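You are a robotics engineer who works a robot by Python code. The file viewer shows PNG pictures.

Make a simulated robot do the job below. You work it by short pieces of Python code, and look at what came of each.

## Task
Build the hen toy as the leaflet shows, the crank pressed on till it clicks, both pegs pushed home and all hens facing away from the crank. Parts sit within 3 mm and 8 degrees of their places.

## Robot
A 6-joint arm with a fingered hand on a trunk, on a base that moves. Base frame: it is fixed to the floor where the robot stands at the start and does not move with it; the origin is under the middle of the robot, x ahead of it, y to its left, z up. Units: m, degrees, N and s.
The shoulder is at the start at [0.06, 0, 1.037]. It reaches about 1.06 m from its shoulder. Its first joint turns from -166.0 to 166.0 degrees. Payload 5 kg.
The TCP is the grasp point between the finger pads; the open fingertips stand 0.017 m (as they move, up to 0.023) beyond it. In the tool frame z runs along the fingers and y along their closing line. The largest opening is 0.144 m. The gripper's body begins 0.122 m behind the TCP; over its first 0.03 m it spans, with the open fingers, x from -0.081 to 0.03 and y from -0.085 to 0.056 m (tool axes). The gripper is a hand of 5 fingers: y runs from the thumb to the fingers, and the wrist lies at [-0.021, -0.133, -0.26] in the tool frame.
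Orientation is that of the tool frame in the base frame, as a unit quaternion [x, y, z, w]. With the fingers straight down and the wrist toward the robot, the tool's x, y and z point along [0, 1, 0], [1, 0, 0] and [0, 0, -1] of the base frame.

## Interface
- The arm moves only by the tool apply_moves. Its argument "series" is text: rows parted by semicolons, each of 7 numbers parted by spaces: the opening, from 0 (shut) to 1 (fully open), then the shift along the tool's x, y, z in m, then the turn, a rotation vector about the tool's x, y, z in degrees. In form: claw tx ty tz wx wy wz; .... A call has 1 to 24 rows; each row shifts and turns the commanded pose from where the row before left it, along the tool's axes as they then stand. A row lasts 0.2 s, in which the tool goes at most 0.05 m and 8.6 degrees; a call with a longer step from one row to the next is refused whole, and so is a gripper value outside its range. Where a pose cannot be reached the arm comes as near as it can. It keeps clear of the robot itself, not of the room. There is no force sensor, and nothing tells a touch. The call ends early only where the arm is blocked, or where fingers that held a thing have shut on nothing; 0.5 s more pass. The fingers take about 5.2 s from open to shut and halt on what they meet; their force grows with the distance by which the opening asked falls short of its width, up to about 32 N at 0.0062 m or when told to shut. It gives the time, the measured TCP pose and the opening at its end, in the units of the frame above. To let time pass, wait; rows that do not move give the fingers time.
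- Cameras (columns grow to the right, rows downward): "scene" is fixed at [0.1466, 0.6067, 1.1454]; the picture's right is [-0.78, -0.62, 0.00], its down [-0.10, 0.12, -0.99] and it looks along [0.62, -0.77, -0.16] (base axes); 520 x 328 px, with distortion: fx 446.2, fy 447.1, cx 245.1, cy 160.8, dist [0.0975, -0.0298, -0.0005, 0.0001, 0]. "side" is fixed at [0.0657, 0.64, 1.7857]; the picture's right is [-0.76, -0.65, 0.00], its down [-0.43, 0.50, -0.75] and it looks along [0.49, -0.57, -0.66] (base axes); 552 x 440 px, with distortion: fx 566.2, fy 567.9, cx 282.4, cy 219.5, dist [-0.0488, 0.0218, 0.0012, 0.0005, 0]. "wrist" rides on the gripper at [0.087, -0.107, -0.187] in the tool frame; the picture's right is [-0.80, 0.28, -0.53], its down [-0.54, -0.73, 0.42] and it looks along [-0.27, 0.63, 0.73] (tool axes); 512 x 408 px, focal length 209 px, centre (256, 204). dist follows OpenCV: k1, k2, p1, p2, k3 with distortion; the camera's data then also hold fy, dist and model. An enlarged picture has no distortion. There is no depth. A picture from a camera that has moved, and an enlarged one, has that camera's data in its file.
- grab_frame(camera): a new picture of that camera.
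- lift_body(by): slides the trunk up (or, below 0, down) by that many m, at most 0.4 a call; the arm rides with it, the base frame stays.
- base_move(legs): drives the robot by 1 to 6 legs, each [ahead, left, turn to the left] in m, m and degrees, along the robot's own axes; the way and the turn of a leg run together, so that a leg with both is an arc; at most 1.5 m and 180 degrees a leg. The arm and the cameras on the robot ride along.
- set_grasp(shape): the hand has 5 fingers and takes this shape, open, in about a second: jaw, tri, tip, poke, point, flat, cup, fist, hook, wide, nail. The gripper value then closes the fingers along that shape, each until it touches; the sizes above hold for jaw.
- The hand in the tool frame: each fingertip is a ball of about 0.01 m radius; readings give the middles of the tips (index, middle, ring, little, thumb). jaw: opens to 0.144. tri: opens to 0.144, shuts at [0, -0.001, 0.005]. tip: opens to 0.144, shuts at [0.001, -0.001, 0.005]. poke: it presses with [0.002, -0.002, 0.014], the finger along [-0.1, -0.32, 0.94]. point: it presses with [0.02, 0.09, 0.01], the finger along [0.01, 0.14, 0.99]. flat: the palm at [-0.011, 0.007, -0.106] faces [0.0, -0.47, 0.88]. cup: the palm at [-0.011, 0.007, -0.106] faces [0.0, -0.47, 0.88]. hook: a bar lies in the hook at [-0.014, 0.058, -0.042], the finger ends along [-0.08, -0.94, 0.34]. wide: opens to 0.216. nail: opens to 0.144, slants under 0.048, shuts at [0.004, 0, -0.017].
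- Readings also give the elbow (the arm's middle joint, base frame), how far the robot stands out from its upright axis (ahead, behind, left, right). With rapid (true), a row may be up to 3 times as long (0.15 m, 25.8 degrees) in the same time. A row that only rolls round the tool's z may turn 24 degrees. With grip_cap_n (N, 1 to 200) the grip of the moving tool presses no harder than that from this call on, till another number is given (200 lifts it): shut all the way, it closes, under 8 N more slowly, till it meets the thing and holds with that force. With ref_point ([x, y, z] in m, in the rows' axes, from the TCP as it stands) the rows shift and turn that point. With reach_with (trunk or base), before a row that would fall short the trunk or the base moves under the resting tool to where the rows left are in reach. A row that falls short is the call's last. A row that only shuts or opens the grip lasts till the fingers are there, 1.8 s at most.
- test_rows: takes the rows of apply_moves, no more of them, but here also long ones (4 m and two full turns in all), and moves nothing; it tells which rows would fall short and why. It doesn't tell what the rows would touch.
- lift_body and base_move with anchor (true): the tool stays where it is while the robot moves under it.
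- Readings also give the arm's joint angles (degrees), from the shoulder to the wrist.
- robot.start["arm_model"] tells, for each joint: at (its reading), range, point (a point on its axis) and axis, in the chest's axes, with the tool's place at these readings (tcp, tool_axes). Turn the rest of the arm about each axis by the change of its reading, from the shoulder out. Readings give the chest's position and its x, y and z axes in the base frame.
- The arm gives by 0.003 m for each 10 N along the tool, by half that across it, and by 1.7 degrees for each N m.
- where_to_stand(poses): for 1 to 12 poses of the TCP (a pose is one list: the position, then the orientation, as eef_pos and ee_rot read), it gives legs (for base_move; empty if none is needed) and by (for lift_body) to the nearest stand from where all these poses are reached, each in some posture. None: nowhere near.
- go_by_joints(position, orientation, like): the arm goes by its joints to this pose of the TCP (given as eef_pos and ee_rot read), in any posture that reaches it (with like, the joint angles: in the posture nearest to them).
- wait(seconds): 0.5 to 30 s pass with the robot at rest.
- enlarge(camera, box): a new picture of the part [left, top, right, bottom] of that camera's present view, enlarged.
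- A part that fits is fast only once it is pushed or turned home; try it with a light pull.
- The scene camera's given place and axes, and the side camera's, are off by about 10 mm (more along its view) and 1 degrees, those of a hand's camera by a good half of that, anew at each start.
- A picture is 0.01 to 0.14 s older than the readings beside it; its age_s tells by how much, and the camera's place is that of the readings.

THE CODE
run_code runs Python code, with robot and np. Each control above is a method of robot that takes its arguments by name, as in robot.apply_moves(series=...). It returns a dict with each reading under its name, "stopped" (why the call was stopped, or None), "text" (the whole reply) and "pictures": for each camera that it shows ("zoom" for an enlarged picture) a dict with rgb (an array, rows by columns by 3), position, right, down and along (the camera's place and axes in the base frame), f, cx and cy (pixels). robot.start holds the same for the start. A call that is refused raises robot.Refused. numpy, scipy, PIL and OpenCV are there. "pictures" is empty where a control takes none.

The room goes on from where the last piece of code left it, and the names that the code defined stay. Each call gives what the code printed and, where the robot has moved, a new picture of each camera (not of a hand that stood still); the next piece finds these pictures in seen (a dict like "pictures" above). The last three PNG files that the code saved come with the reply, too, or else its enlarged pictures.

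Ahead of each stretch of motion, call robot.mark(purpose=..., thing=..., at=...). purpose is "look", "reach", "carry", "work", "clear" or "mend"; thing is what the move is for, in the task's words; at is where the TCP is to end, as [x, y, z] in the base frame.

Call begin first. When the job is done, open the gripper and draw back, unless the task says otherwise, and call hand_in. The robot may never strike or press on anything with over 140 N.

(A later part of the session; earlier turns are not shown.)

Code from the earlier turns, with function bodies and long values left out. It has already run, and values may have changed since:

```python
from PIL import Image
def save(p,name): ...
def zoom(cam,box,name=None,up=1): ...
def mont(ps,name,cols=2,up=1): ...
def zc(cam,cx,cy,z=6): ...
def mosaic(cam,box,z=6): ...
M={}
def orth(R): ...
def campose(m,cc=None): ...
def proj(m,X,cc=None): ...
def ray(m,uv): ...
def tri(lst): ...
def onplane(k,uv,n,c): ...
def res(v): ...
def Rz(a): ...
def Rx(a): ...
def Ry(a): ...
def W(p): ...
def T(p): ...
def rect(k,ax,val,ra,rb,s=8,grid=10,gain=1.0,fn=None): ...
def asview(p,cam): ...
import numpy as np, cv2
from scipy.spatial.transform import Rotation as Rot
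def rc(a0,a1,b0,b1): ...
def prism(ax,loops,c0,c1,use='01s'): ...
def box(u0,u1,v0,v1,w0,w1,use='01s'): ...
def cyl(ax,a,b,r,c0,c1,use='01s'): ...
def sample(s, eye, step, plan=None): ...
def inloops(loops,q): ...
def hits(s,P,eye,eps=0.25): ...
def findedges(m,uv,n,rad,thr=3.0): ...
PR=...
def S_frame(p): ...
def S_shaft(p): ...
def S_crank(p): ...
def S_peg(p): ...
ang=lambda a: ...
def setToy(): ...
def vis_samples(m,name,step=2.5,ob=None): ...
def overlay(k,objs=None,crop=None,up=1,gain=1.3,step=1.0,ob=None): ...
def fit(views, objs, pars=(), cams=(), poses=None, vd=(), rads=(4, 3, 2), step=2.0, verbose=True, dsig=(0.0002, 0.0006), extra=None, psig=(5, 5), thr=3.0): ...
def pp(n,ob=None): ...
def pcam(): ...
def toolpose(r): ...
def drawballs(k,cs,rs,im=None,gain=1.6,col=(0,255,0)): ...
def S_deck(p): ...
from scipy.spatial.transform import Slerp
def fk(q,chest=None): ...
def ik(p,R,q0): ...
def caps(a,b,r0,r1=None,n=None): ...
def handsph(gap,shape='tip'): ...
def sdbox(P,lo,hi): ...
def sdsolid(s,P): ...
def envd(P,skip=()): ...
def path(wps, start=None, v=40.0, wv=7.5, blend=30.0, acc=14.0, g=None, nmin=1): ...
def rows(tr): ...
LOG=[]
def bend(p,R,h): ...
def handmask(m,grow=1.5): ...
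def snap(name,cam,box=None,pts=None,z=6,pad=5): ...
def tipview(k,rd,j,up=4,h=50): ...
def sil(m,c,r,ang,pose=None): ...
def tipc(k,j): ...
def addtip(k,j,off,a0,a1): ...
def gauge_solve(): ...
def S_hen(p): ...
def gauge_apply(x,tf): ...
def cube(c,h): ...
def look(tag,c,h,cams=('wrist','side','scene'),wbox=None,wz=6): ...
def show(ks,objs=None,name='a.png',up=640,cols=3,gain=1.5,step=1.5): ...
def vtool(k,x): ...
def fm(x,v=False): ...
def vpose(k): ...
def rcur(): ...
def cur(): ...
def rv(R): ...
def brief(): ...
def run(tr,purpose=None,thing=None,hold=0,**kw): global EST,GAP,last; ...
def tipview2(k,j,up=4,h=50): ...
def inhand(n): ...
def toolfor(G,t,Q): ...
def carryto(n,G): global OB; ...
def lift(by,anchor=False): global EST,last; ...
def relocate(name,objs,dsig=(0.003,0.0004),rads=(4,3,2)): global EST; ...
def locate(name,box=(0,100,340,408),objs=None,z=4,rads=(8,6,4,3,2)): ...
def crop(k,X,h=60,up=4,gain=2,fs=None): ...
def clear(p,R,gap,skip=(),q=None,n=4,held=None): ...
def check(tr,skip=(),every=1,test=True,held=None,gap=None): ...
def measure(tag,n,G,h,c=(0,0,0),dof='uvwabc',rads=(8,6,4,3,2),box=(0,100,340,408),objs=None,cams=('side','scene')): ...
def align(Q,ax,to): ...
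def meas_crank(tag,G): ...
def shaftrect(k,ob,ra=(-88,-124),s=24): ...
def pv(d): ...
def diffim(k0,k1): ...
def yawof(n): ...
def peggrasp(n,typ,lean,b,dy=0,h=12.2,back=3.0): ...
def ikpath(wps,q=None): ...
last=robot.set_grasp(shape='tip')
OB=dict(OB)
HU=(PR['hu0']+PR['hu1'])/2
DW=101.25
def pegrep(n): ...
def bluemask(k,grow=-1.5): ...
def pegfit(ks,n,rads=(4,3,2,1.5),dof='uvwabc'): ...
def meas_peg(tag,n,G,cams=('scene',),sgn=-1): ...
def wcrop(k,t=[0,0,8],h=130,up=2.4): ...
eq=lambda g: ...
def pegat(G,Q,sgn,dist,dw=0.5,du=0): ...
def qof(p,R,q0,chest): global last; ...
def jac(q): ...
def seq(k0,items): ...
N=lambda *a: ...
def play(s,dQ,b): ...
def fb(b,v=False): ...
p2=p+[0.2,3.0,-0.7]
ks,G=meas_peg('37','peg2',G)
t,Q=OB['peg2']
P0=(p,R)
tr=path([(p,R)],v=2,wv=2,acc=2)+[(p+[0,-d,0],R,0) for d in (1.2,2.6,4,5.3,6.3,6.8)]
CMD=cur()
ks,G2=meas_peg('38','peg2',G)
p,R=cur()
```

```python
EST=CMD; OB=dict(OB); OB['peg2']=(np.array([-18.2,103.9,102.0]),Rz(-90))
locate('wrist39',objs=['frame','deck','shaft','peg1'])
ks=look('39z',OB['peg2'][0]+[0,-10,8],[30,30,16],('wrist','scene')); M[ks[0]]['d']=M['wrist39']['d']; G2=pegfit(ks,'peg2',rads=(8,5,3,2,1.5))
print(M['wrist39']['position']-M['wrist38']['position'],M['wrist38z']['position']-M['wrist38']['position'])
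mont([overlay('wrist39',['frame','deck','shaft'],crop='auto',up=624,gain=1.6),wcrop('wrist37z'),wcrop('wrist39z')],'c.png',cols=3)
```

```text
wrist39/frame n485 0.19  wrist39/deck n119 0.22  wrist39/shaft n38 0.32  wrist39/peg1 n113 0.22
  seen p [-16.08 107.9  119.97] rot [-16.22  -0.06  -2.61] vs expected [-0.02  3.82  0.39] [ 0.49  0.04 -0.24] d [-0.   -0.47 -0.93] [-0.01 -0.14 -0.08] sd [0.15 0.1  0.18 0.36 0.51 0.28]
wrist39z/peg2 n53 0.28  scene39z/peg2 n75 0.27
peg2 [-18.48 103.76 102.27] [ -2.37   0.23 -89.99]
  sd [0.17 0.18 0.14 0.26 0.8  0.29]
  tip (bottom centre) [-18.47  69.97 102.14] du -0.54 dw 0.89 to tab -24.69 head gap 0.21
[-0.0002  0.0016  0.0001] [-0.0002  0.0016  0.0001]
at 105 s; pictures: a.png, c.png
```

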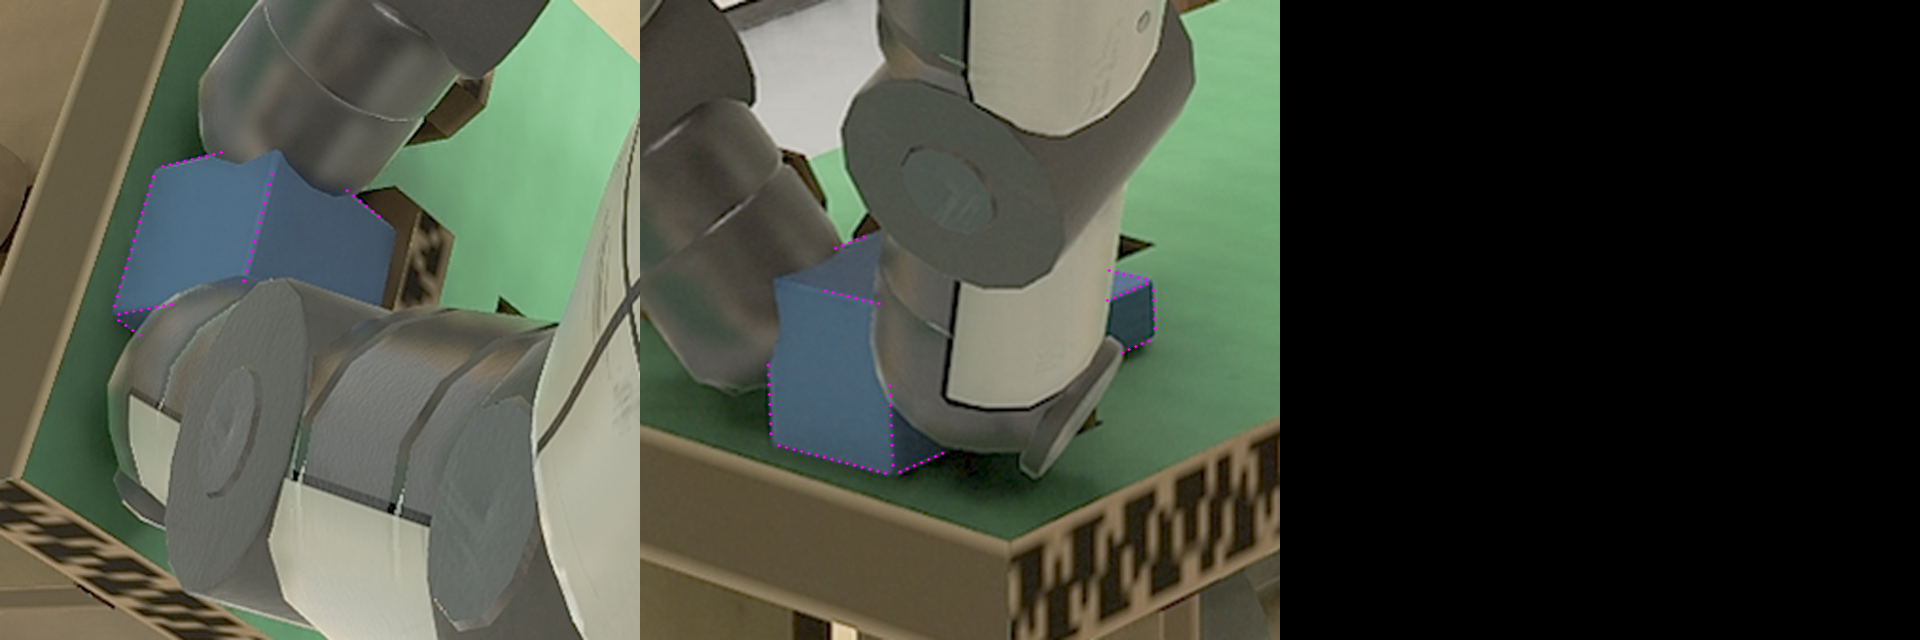

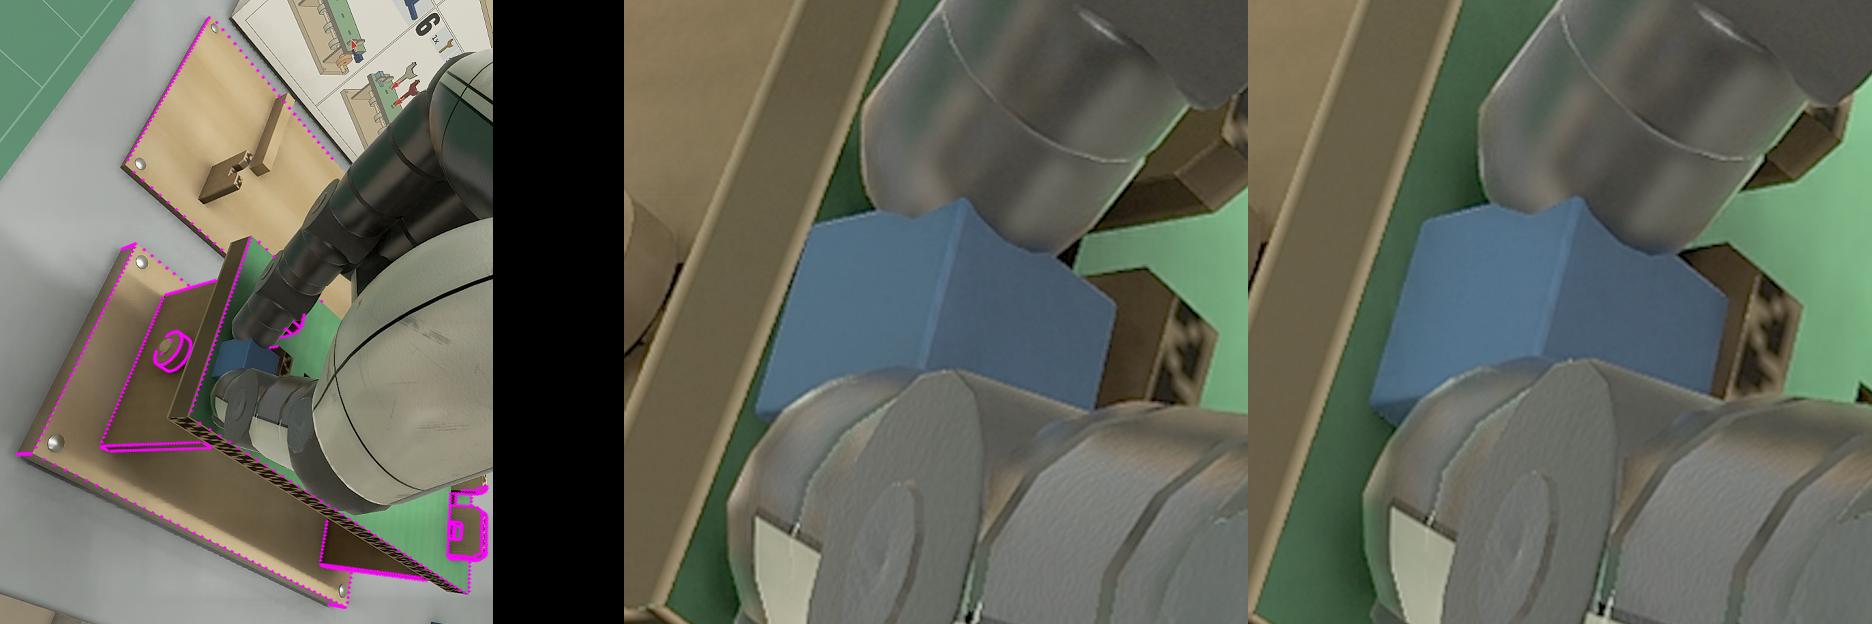

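```python
def samecam(k,k0):
    for a in ('position','R','d'): M[k][a]=M[k0][a]
def meas_peg(tag,n,G,cams=('scene',),sgn=-1,init=None):
    carryto(n,G); locate('wrist'+tag); carryto(n,G); M['wrist'+tag]['OB']=OB
    if init is not None: OB[n]=init
    ks=look(tag+'z',OB[n][0]+[0,10*sgn,8],[30,30,16],('wrist',)+tuple(cams)); samecam(ks[0],'wrist'+tag)
    G2=pegfit(ks,n,rads=(8,5,3,2,1.5)); print('  in hand moved',np.round(G2[0]-G[0],2),rv(G2[1]@G[1].T)); return ks,G2
STATIC=['frame','deck','shaft','peg1']
p,R=P0
run([(CMD[0],R,0)]+[(p+[0,-d,0],R,0) for d in (5.5,3.5,1.7,0.6,0.0)],'work','peg'); CMD=cur()
ks,G3=meas_peg('40','peg2',G)
```

```text
["joints allow a turn about the tool's z of: [100.0, -130.0]"]
t 106.1 stopped None read p [-17.  109.1 120.8] gap 0.0106 tips [0.0082, 0.0125, 0.0064] [0.0002, -0.018, 0.0038] q [-29.9, 1.6, 0.0, 102.5, -54.8, 63.1, 23.5] chest z 0.8861
  read miss [-1.  -1.8  1.2] [ 0.05  0.32 -0.61]
wrist40/frame n484 0.29  wrist40/deck n44 0.52  wrist40/shaft n36 0.38  wrist40/peg1 n114 0.21
  seen p [-16.82 107.88 120.87] rot [-16.52   0.11  -2.89] vs expected [-0.76 -3.01  1.29] [ 0.19  0.18 -0.54] d [-0.71 -0.24 -0.09] [-0.04 -0.06 -0.04] sd [0.16 0.12 0.23 0.46 0.57 0.29]
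wrist40z/peg2 n14 0.11  scene40z/peg2 n31 0.48
peg2 [-13.76  99.36  99.99] [ 12.51  -0.17 -84.13]
  sd [0.53 0.51 0.3  0.54 1.52 0.5 ]
  tip (bottom centre) [-10.31  65.74 100.09] du 7.63 dw -1.16 to tab -28.91 head gap -4.29
  in hand moved [-1.83  5.27  3.51] [-15.07   0.58  -0.61]
at 106 s; pictures: scene, wrist, side, a.png
```

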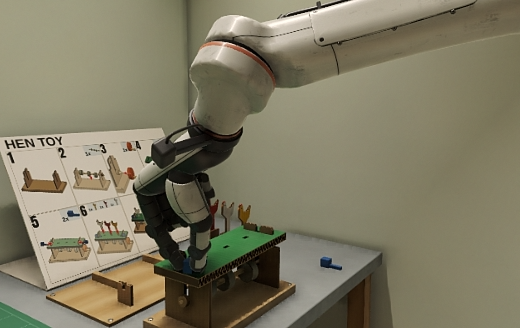

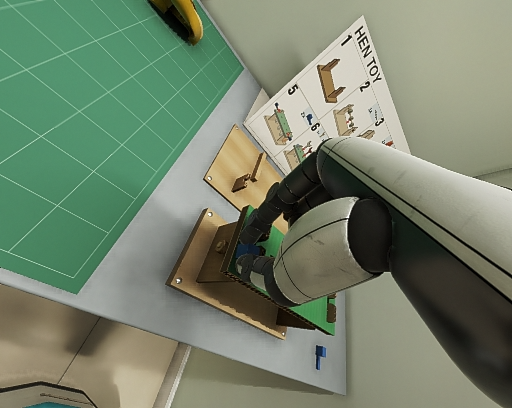

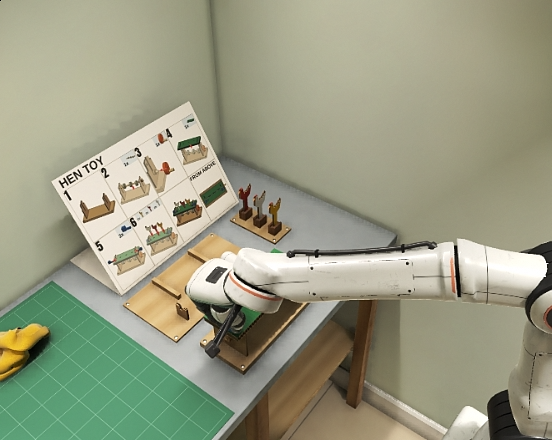

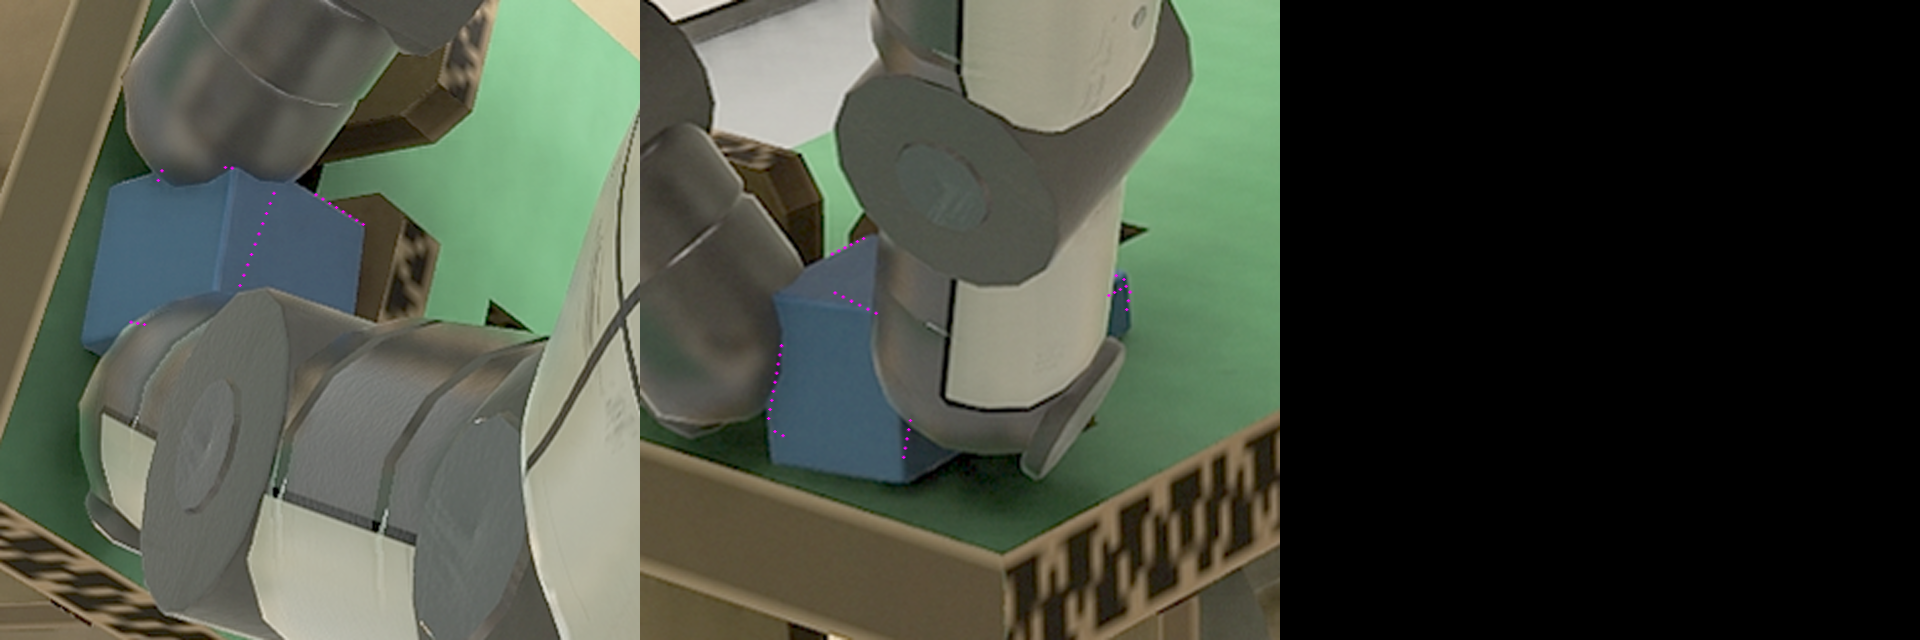

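```python
k2=look('40d',OB['deck'][0],[48,125,22],('scene',)); best=None
for a in (0,-1,-2,-3,-4):
    Qd=Rx(a); OB['deck']=(np.array([0.1,-0.3,101.25])+[0,92,0]-Qd@[0,92,0],Qd); d,o=fit(k2+['wrist40'],['deck'],poses=dict(deck='uvwabc'),rads=(8,5,3,2),verbose=False); sc=(abs(np.concatenate(o))<0.6).sum()
    if best is None or sc>best[0]: best=(sc,OB['deck'])
OB['deck']=best[1]; print(best[0]); pp('deck')
best=None
for y in (0,6,12):
  for dv in (1,3):
    OB['peg2']=(np.array([-19.5,103.8+dv,101.3]),Rz(-90+y)); [bluemask(k) for k in ks]; d,o=fit(ks,['peg2'],poses=dict(peg2='uvwabc'),rads=(10,8,5,3,2),verbose=False,step=1,thr=1.5); sc=(abs(np.concatenate(o))<0.6).sum()
    if best is None or sc>best[0]: best=(sc,OB['peg2'])
OB['peg2']=best[1]; pegfit(ks,'peg2',rads=(2,))
Image.fromarray(overlay(k2[0],['deck'],up=1400,gain=1.5)).save('b.png'); print(LOG[-1])
```

```text
301
deck [  0.37   0.42 104.82] [-2.19  0.03  0.03]
wrist40z/peg2 n52 0.15  scene40z/peg2 n55 0.25
peg2 [-19.3  104.34 101.9 ] [ -4.03  -1.98 -84.16]
  sd [0.16 0.16 0.15 0.4  0.75 0.32]
  tip (bottom centre) [-15.87  70.74 103.06] du 2.07 dw 1.81 to tab -23.91 head gap 1.3
time: 106.1
eef_pos: [0.59, 0.1764, 0.9214]
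ee_rot: [0.697, 0.703, -0.101, 0.104]
finger_gap: 0.0106
shape: tip
fingertips: [[0.0082, 0.0125, 0.0064], [-0.012, -0.0033, -0.0836], [-0.0344, -0.0062, -0.0932], [-0.0528, -0.008, -0.0994], [0.0002, -0.018, 0.0038]]
joint angles: [-29.9, 1.6, 0.0, 102.5, -54.8, 63.1, 23.5]
elbow: [0.1012, 0.0207, 1.239]
joints allow a turn about the tool's z of: [100.0, -130.0]
trunk travel left (down, up): [-0.296, 0.294]
robot x, y, heading: [-0.0003, -0.0024, -0.0]
stands out: [0.651, 0.319, 0.338, 0.319]
chest position: [0.0007, 0.0, 0.8861]
chest axes: [[1.0, -0.0002, -0.0003], [0.0002, 1.0, -0.0003], [0.0003, 0.0003, 1.0]]
at 106 s; pictures: a.png, b.png
```

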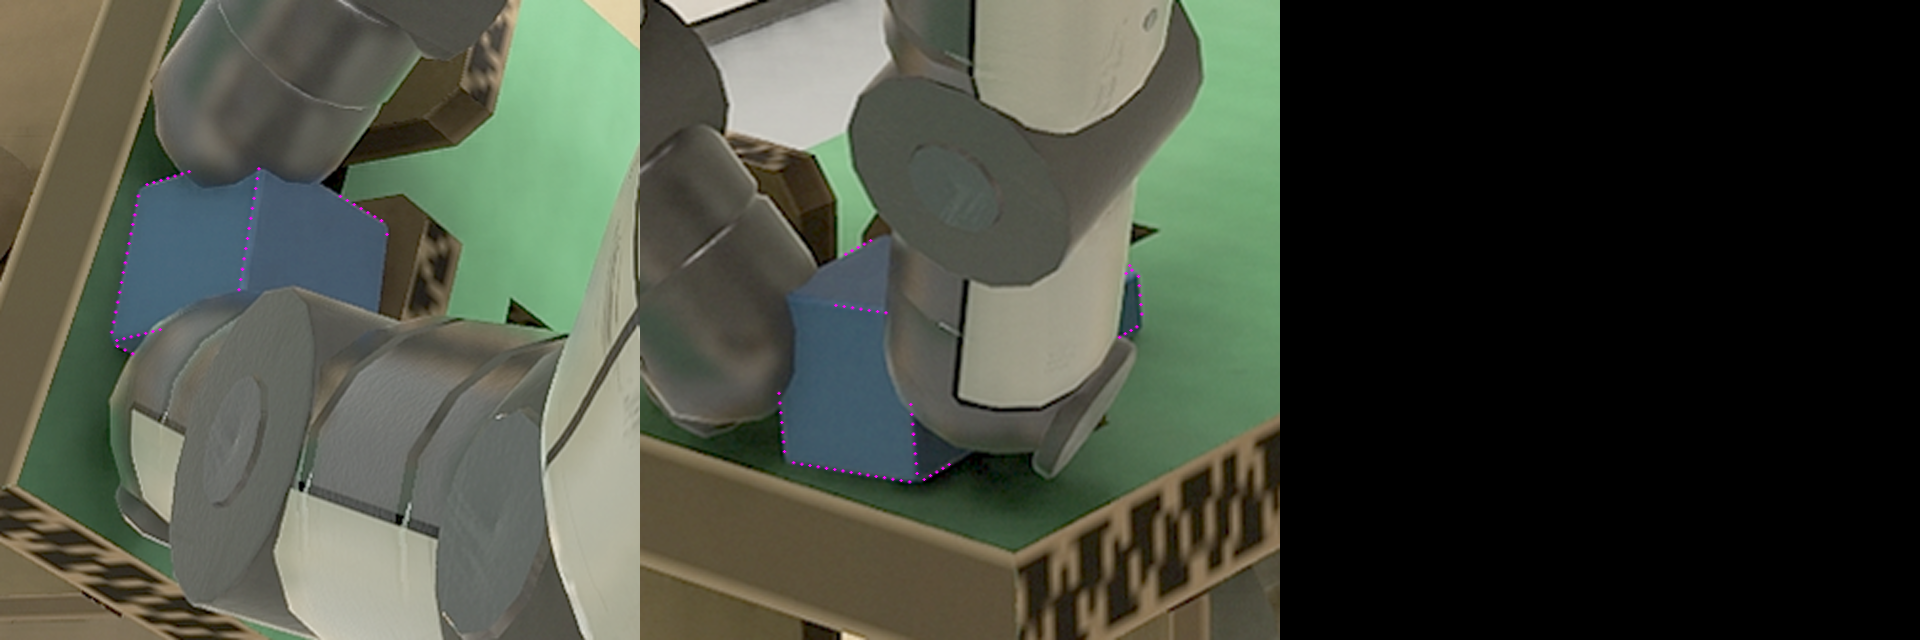

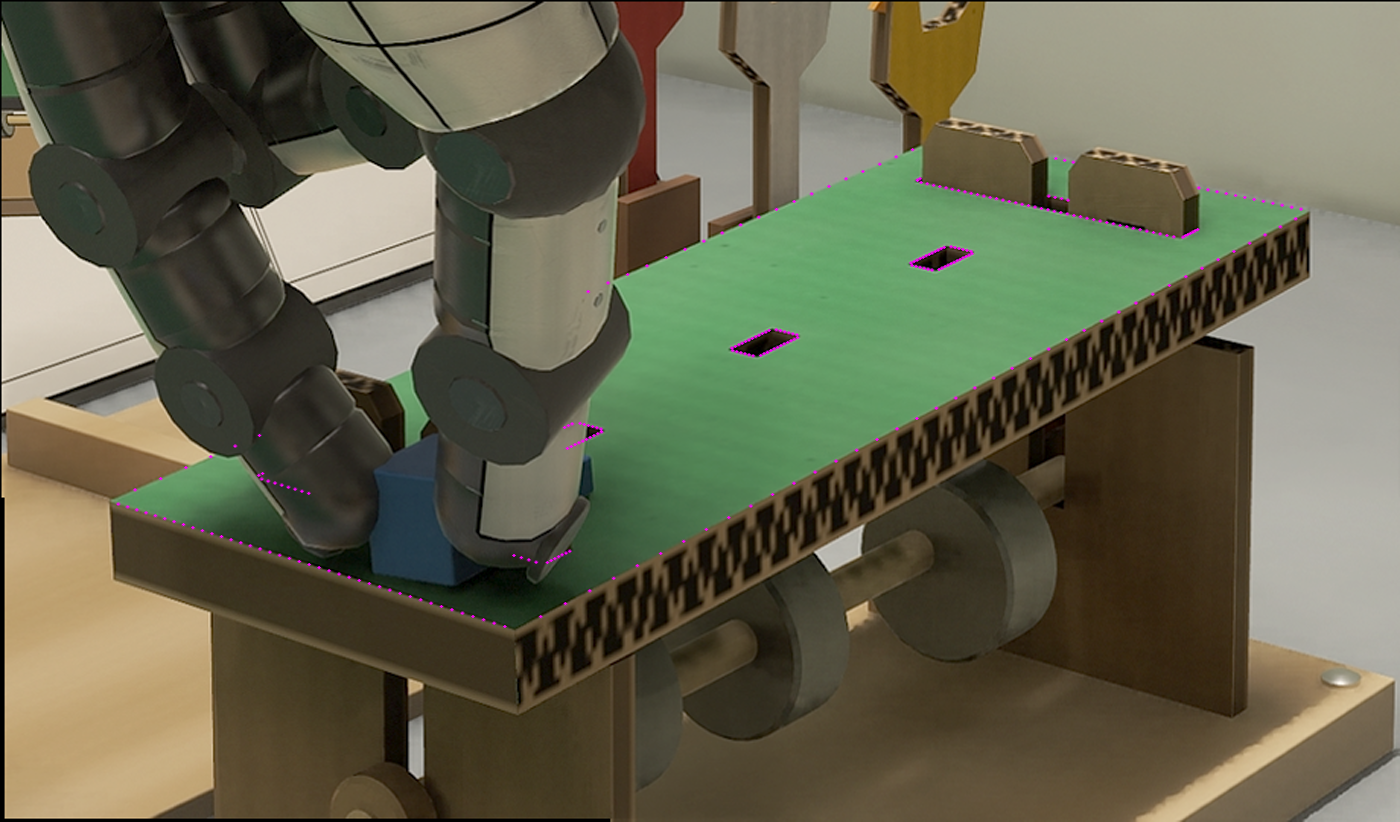

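```python
EST=CMD; p,R=cur(); p2=p+[-0.8,-2.2,0.9]
run([(p,R,0),(p2,R,18),(p2,R,24)],'mend','peg',grip_cap_n=10); CMD=cur()
OB=dict(OB); OB['deck']=(np.array([0.2,0.2,101.25]),np.eye(3))
locate('wrist41',objs=['frame','shaft','peg1'])
k2=look('41d',OB['deck'][0],[48,125,22],('scene',)); fit(k2+['wrist41'],['deck'],poses=dict(deck='uvwabc'),rads=(8,5,3,2)); pp('deck')
ks=look('41z',OB['peg2'][0]+[0,-10,8],[30,30,16],('wrist','scene')); samecam(ks[0],'wrist41'); G=pegfit(ks,'peg2',rads=(10,8,5,3,2))
Image.fromarray(overlay(k2[0],['deck'],up=1000,gain=1.5)).save('b.png')
```

```text
["joints allow a turn about the tool's z of: [100.0, -130.0]"]
t 107.6 stopped None read p [-16.1 108.6 120.9] gap 0.0255 tips [0.0011, 0.0236, 0.0058] [0.0004, -0.0229, 0.005] q [-29.8, 1.4, 0.0, 102.6, -54.3, 62.8, 23.1] chest z 0.8861
  read miss [ 0.8 -0.1  0.4] [ 0.36  0.39 -0.05]
wrist41/frame n507 0.25  wrist41/shaft n34 0.36  wrist41/peg1 n110 0.22
  seen p [-16.89 108.89 120.8 ] rot [-16.42   0.16  -2.52] vs expected [-0.03  0.21  0.33] [ 0.3   0.28 -0.18] d [-1.59 -1.48 -0.04] [ 0.04 -0.04  0.04] sd [0.17 0.12 0.23 0.45 0.59 0.29]
scene41d/deck n192 0.11  wrist41/deck n109 0.16
deck [  0.13  -0.5  101.24] [ 0.01  0.02 -0.33]
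wrist41z/peg2 n94 0.24  scene41z/peg2 n95 0.18
peg2 [-18.9  106.46 101.63] [ -0.22   0.79 -86.74]
  sd [0.14 0.14 0.12 0.41 0.37 0.37]
  tip (bottom centre) [-16.98  72.72 101.16] du 0.96 dw -0.09 to tab -21.93 head gap 2.83
at 108 s; pictures: scene, wrist, side, a.png, b.png
```

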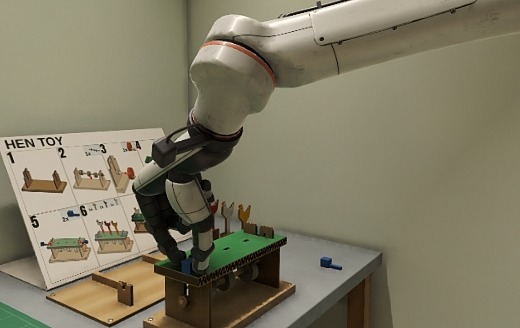

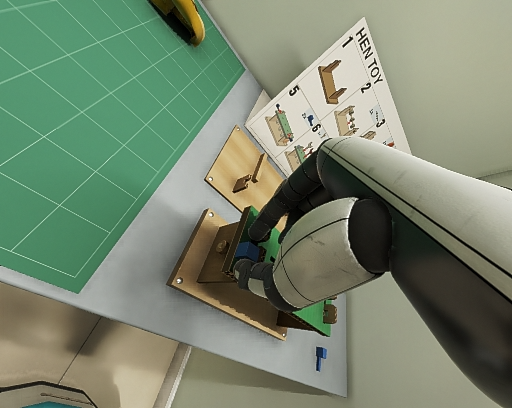

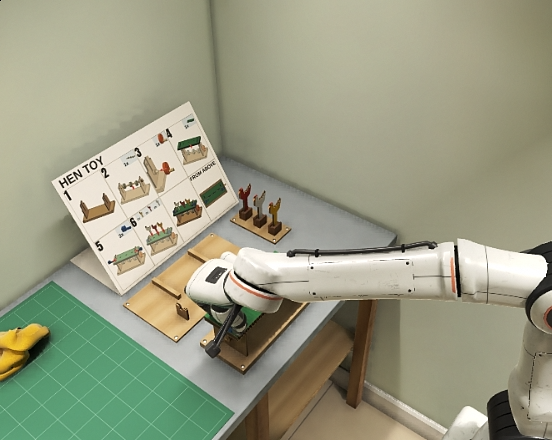

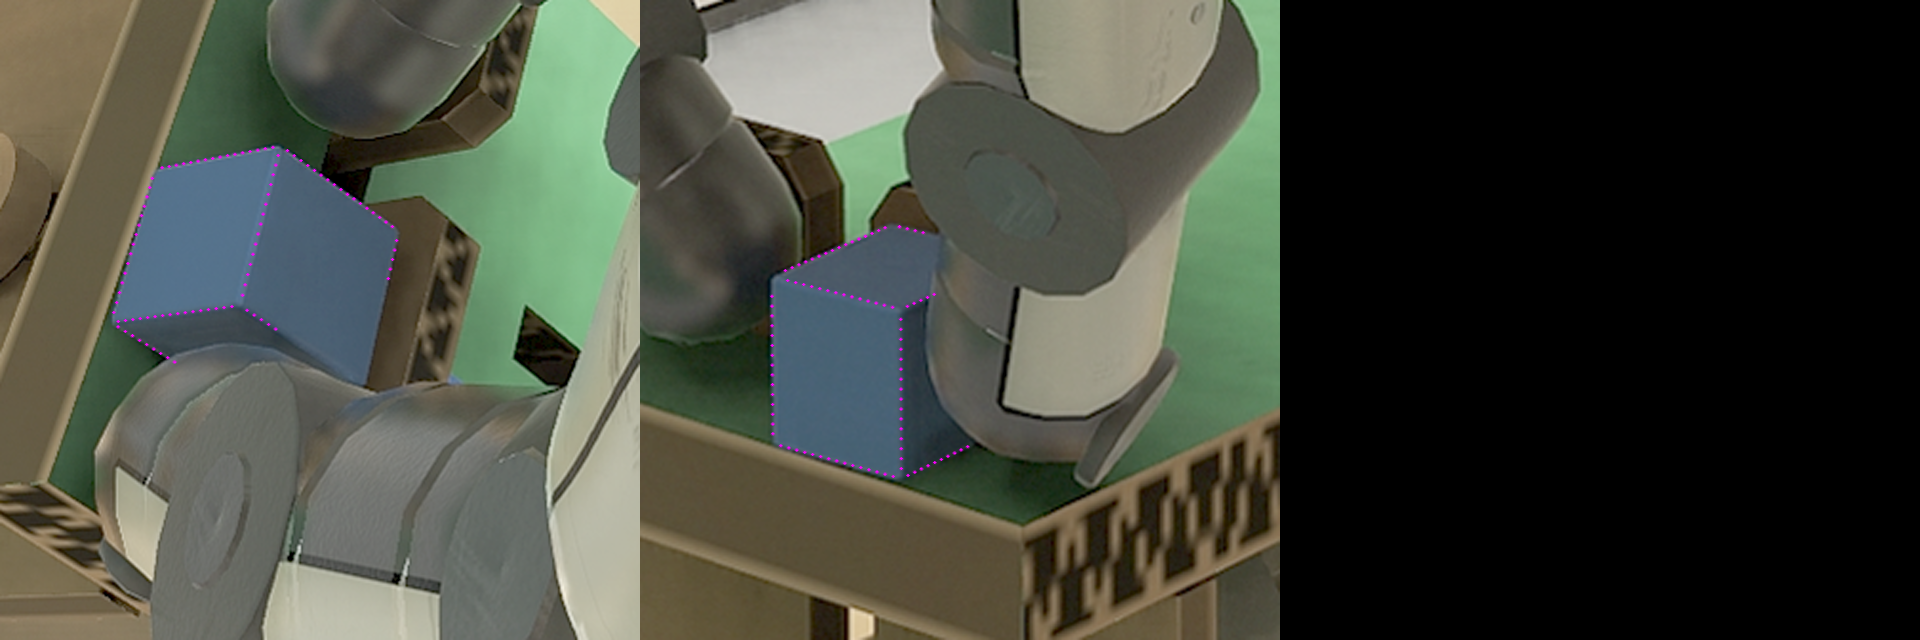

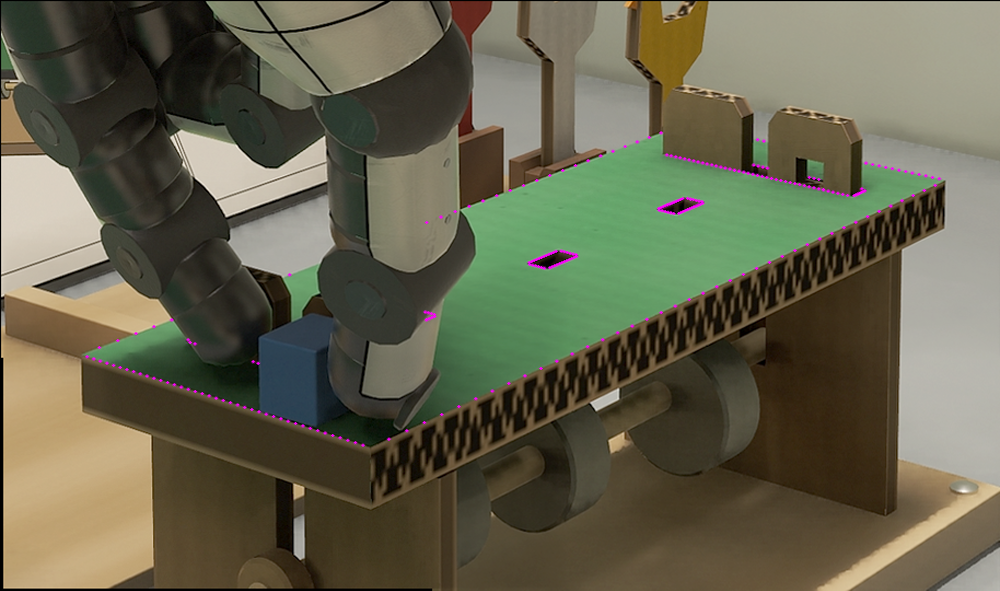

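```python
p,R=cur(); to=R@[0.3,-23.5,4.7]; print(p+to)
th=lambda u,v: np.array([u,v,DW+14.3])-to
u0=(p+to)[0]
tr=path([(th(u0,128),R),(th(HU,130),R),(th(HU,118.8),R)],blend=[10,4],v=6,acc=2)
t,Q=OB['peg2']; print([round(float(sdsolid(S_peg(PR)[0],((a+to-t)@Q)[None])[0]-10.5),1) for a,_,_ in tr])
run(tr,'work','peg'); CMD=cur()
ks,G=meas_peg('42','peg2',G,init=(np.array([-18.3,103.8,101.5]),Rz(-90)))
```

```text
[-40.3943 108.8828 116.1279]
[3.0, 2.9, 2.7, 3.1, 4.6, 4.8, 4.0, 4.1, 2.2, -2.7, -5.8, -6.9]
["joints allow a turn about the tool's z of: [90.0, -130.0]"]
t 110.3 stopped None read p [  5.7 120.5 120.9] gap 0.0243 tips [-0.0005, 0.0222, 0.0058] [0.0031, -0.0234, 0.0044] q [-29.9, 5.4, 0.0, 98.0, -54.3, 63.6, 22.5] chest z 0.8861
  read miss [0.1 1.7 0.7] [-0.01  0.14 -0.21]
wrist42/frame n527 0.23  wrist42/deck n128 0.19  wrist42/shaft n39 0.35  wrist42/peg1 n114 0.25
  seen p [  4.83 120.84 120.47] rot [-16.41   0.26  -2.63] vs expected [-0.74  2.02  0.25] [ 0.    0.08 -0.12] d [-0.74 -1.32 -0.48] [-0.13 -0.02 -0.03] sd [0.14 0.1  0.19 0.4  0.48 0.26]
scene42z/peg2 n96 0.27
peg2 [-47.71 136.29 117.71] [  0.86   0.43 -87.41]
  sd [5.29 5.86 2.91 0.31 0.59 0.58]
  tip (bottom centre) [-46.18 102.53 117.46] du -28.25 dw 16.21 to tab 7.88 head gap 32.71
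  in hand moved [ 10.25 -51.23 -20.24] [-0.98 -0.26  0.87]
at 110 s; pictures: scene, wrist, side, a.png
```

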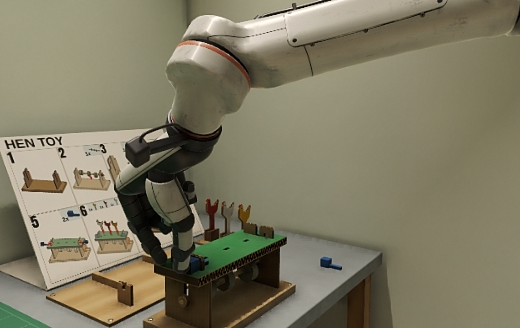

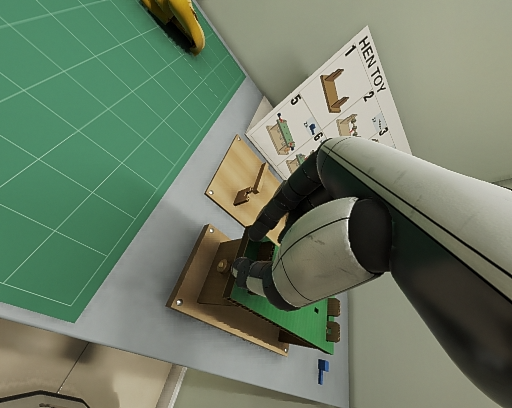

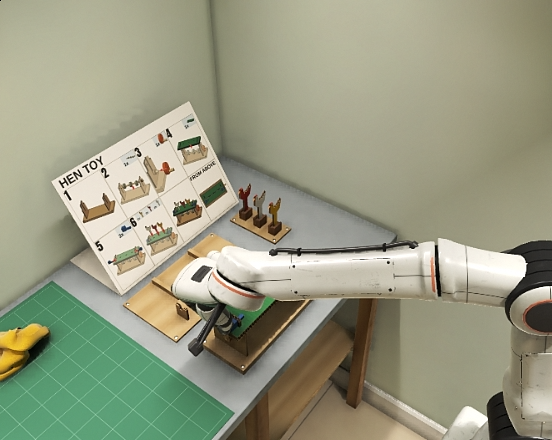

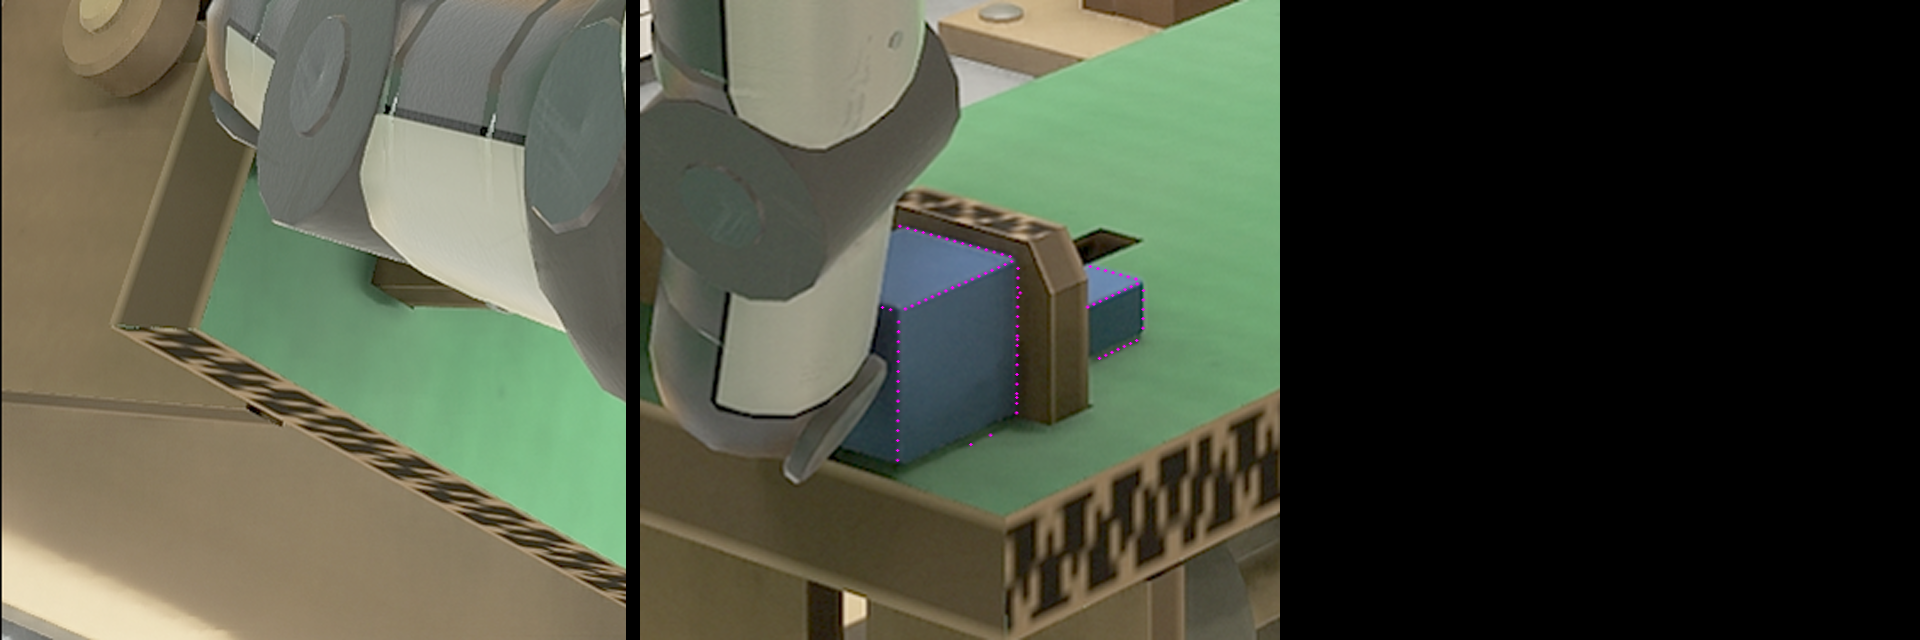

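```python
OB['peg2']=(np.array([-18.3,103.7,101.5]),Rz(-90)); EST=CMD
# wall position from the close wrist views
mont([crop('wrist8',np.array([497,-441,30.]),120,2.5),crop('wrist27',np.array([497,-441,30.]),120,2.5),crop('wrist27',np.array([120,-436,0.]),120,2.5)],'b.png',cols=3)
ims=[]
for k in ['wrist8','wrist27']:
    im=crop(k,np.array([497,-441,30.]),120,3.5,gain=1.8).copy()
    for v,col in ((-441,(0,255,0)),(-431,(255,0,0))):
        for w in range(0,120,8): q=proj(M['_t'],W([494.7,v,w])); cv2.circle(im,(int(q[0]),int(q[1])),1,col,-1)
    for u in range(250,490,10): q=proj(M['_t'],W([u,-431,0])); cv2.circle(im,(int(q[0]),int(q[1])),1,(255,0,0),-1)
    ims.append(im)
mont(ims,'b.png')
TI_O,TT_O,TI_C,TT_C=np.array([[0.3,22,6],[0.3,-22.5,4.7],[1.3,15.7,6.0],[0.8,-17,4.2]])
t,Q=OB['peg1']; _,Rg=peggrasp('peg1','B',4,-6.5); pg=t+Q@[-3.2,0,0]-Rg@(TI_C+TT_C)/2; pg[2]+=11.6-(pg+Rg@TI_O)[2]
for x in (TI_O,TT_O,TI_C,TT_C): print((pg+Rg@x-t)@Q)
_,Rh=peggrasp('peg1','B',2,-11,dy=-6); _,Rp=peggrasp('peg1','B',4,-7.5)
p,R=cur(); sl=Slerp([0,1],Rot.from_matrix([R,Rh]))
tr=path([(p+[0,14,4],R),(p+[0,8,52],R),([-20,-110,178],sl(0.62).as_matrix()),(pg+[0,14,110],Rh),(pg+[0,0,22],Rp,23)],blend=[8,30,80,60],v=34,acc=9); print(len(tr)); check(tr)
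```

```text
[ -3.8854 -22.3968  11.6   ]
[-3.9761 21.6703 17.926 ]
[ -2.8878 -16.1452  12.3825]
[-3.5122 16.1452 17.8337]
21
0 | [  6. 119. 120.] | 24 | [-30.   5.  99. -54.  63.  23.] |  | -4 peg2/ttip | 4.9 deck/itip | 13.9 frame/itip
1 | [  6. 124. 122.] | 24 | [-30.   6.  98. -55.  64.  23.] |  | 1.2 peg2/ttip | 7.9 deck/itip | 19 frame/itip
2 | [  6. 132. 131.] | 24 | [-31.   6.  96. -55.  66.  22.] |  | 11.5 peg2/ttip | 20.1 deck/itip | 27.4 frame/itip
3 | [  6. 129. 153.] | 24 | [-31.   5.  94. -54.  68.  19.] |  | 25.6 peg2/ttip | 33.9 frame/itip | 39.4 deck/itip
4 | [  4. 111. 172.] | 24 | [-28.   3.  93. -50.  67.  11.] |  | 39.6 frame/itip | 40.4 peg2/ttip | 55.9 deck/itip
5 | [  1.  80. 173.] | 24 | [-22.   0.  96. -40.  62.  -3.] |  | 38.2 frame/itip | 45.8 peg2/ttip | 56.9 deck/itip
6 | [ -3.  49. 174.] | 24 | [-16.  -2.  97. -29.  60. -19.] |  | 49.9 frame/itip | 57 deck/itip | 60.5 peg2/itip
7 | [ -6.  17. 175.] | 24 | [-10.  -2.  97. -19.  61. -36.] |  | 57.2 deck/itip | 71.2 peg2/itip | 71.3 frame/itip
8 | [-10. -15. 176.] | 24 | [ -3.  -1.  96. -10.  64. -54.] |  | 57.5 deck/itip | 72.9 frame/ttip | 90.1 peg2/itip
9 | [-13. -47. 176.] | 24 | [  3.   1.  93.  -5.  70. -70.] |  | 52.5 frame/ttip | 57.6 deck/itip | 93.3 shaft/itip
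10 | [-17. -78. 175.] | 24 | [  8.   3.  90.  -2.  78. -85.] |  | 43.1 frame/itip | 56 deck/itip | 90.9 shaft/itip
11 | [ -21. -109.  172.] | 23 | [ 12.   7.  86.  -2.  86. -99.] |  | 33.2 frame/itip | 52.4 deck/itip | 80.6 crank/itip
12 | [ -25. -141.  166.] | 23 | [  16.   11.   82.   -3.   94. -112.] |  | 38.2 frame/itip | 46.9 deck/itip | 74.2 crank/itip
13 | [ -30. -173.  157.] | 23 | [  20.   15.   77.   -6.  102. -124.] |  | 52.3 deck/itip | 57.6 frame/index | 74.8 crank/itip
14 | [ -35. -204.  147.] | 23 | [  23.   20.   72.  -10.  111. -135.] |  | 70.1 deck/itip | 74 frame/index | 82.5 crank/itip
15 | [ -39. -232.  133.] | 23 | [  25.   25.   67.  -16.  119. -147.] |  | 70 wallR/arm | 82 deck/index | 86.1 frame/index
16 | [ -41. -253.  111.] | 23 | [  26.   30.   64.  -20.  124. -156.] |  | 46.8 wallR/arm | 82 peg1/itip | 84.6 deck/index
17 | [ -43. -265.   83.] | 23 | [  27.   32.   64.  -20.  124. -160.] |  | 29.4 wallR/arm | 52.1 peg1/itip | 65.4 table/itip
18 | [ -43. -269.   61.] | 23 | [  28.   34.   65.  -19.  123. -162.] |  | 21.8 wallR/arm | 30.5 peg1/itip | 43.8 table/itip
19 | [ -43. -271.   47.] | 23 | [  28.   35.   65.  -19.  122. -163.] |  | 17.5 wallR/arm | 17.6 peg1/itip | 30.4 table/itip
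20 | [ -43. -272.   42.] | 23 | [  28.   36.   65.  -19.  122. -163.] |  | 12.8 peg1/itip | 15.8 wallR/arm | 25.2 table/itip
every row is in reach
at 110 s; pictures: scene, wrist, side, b.png
```

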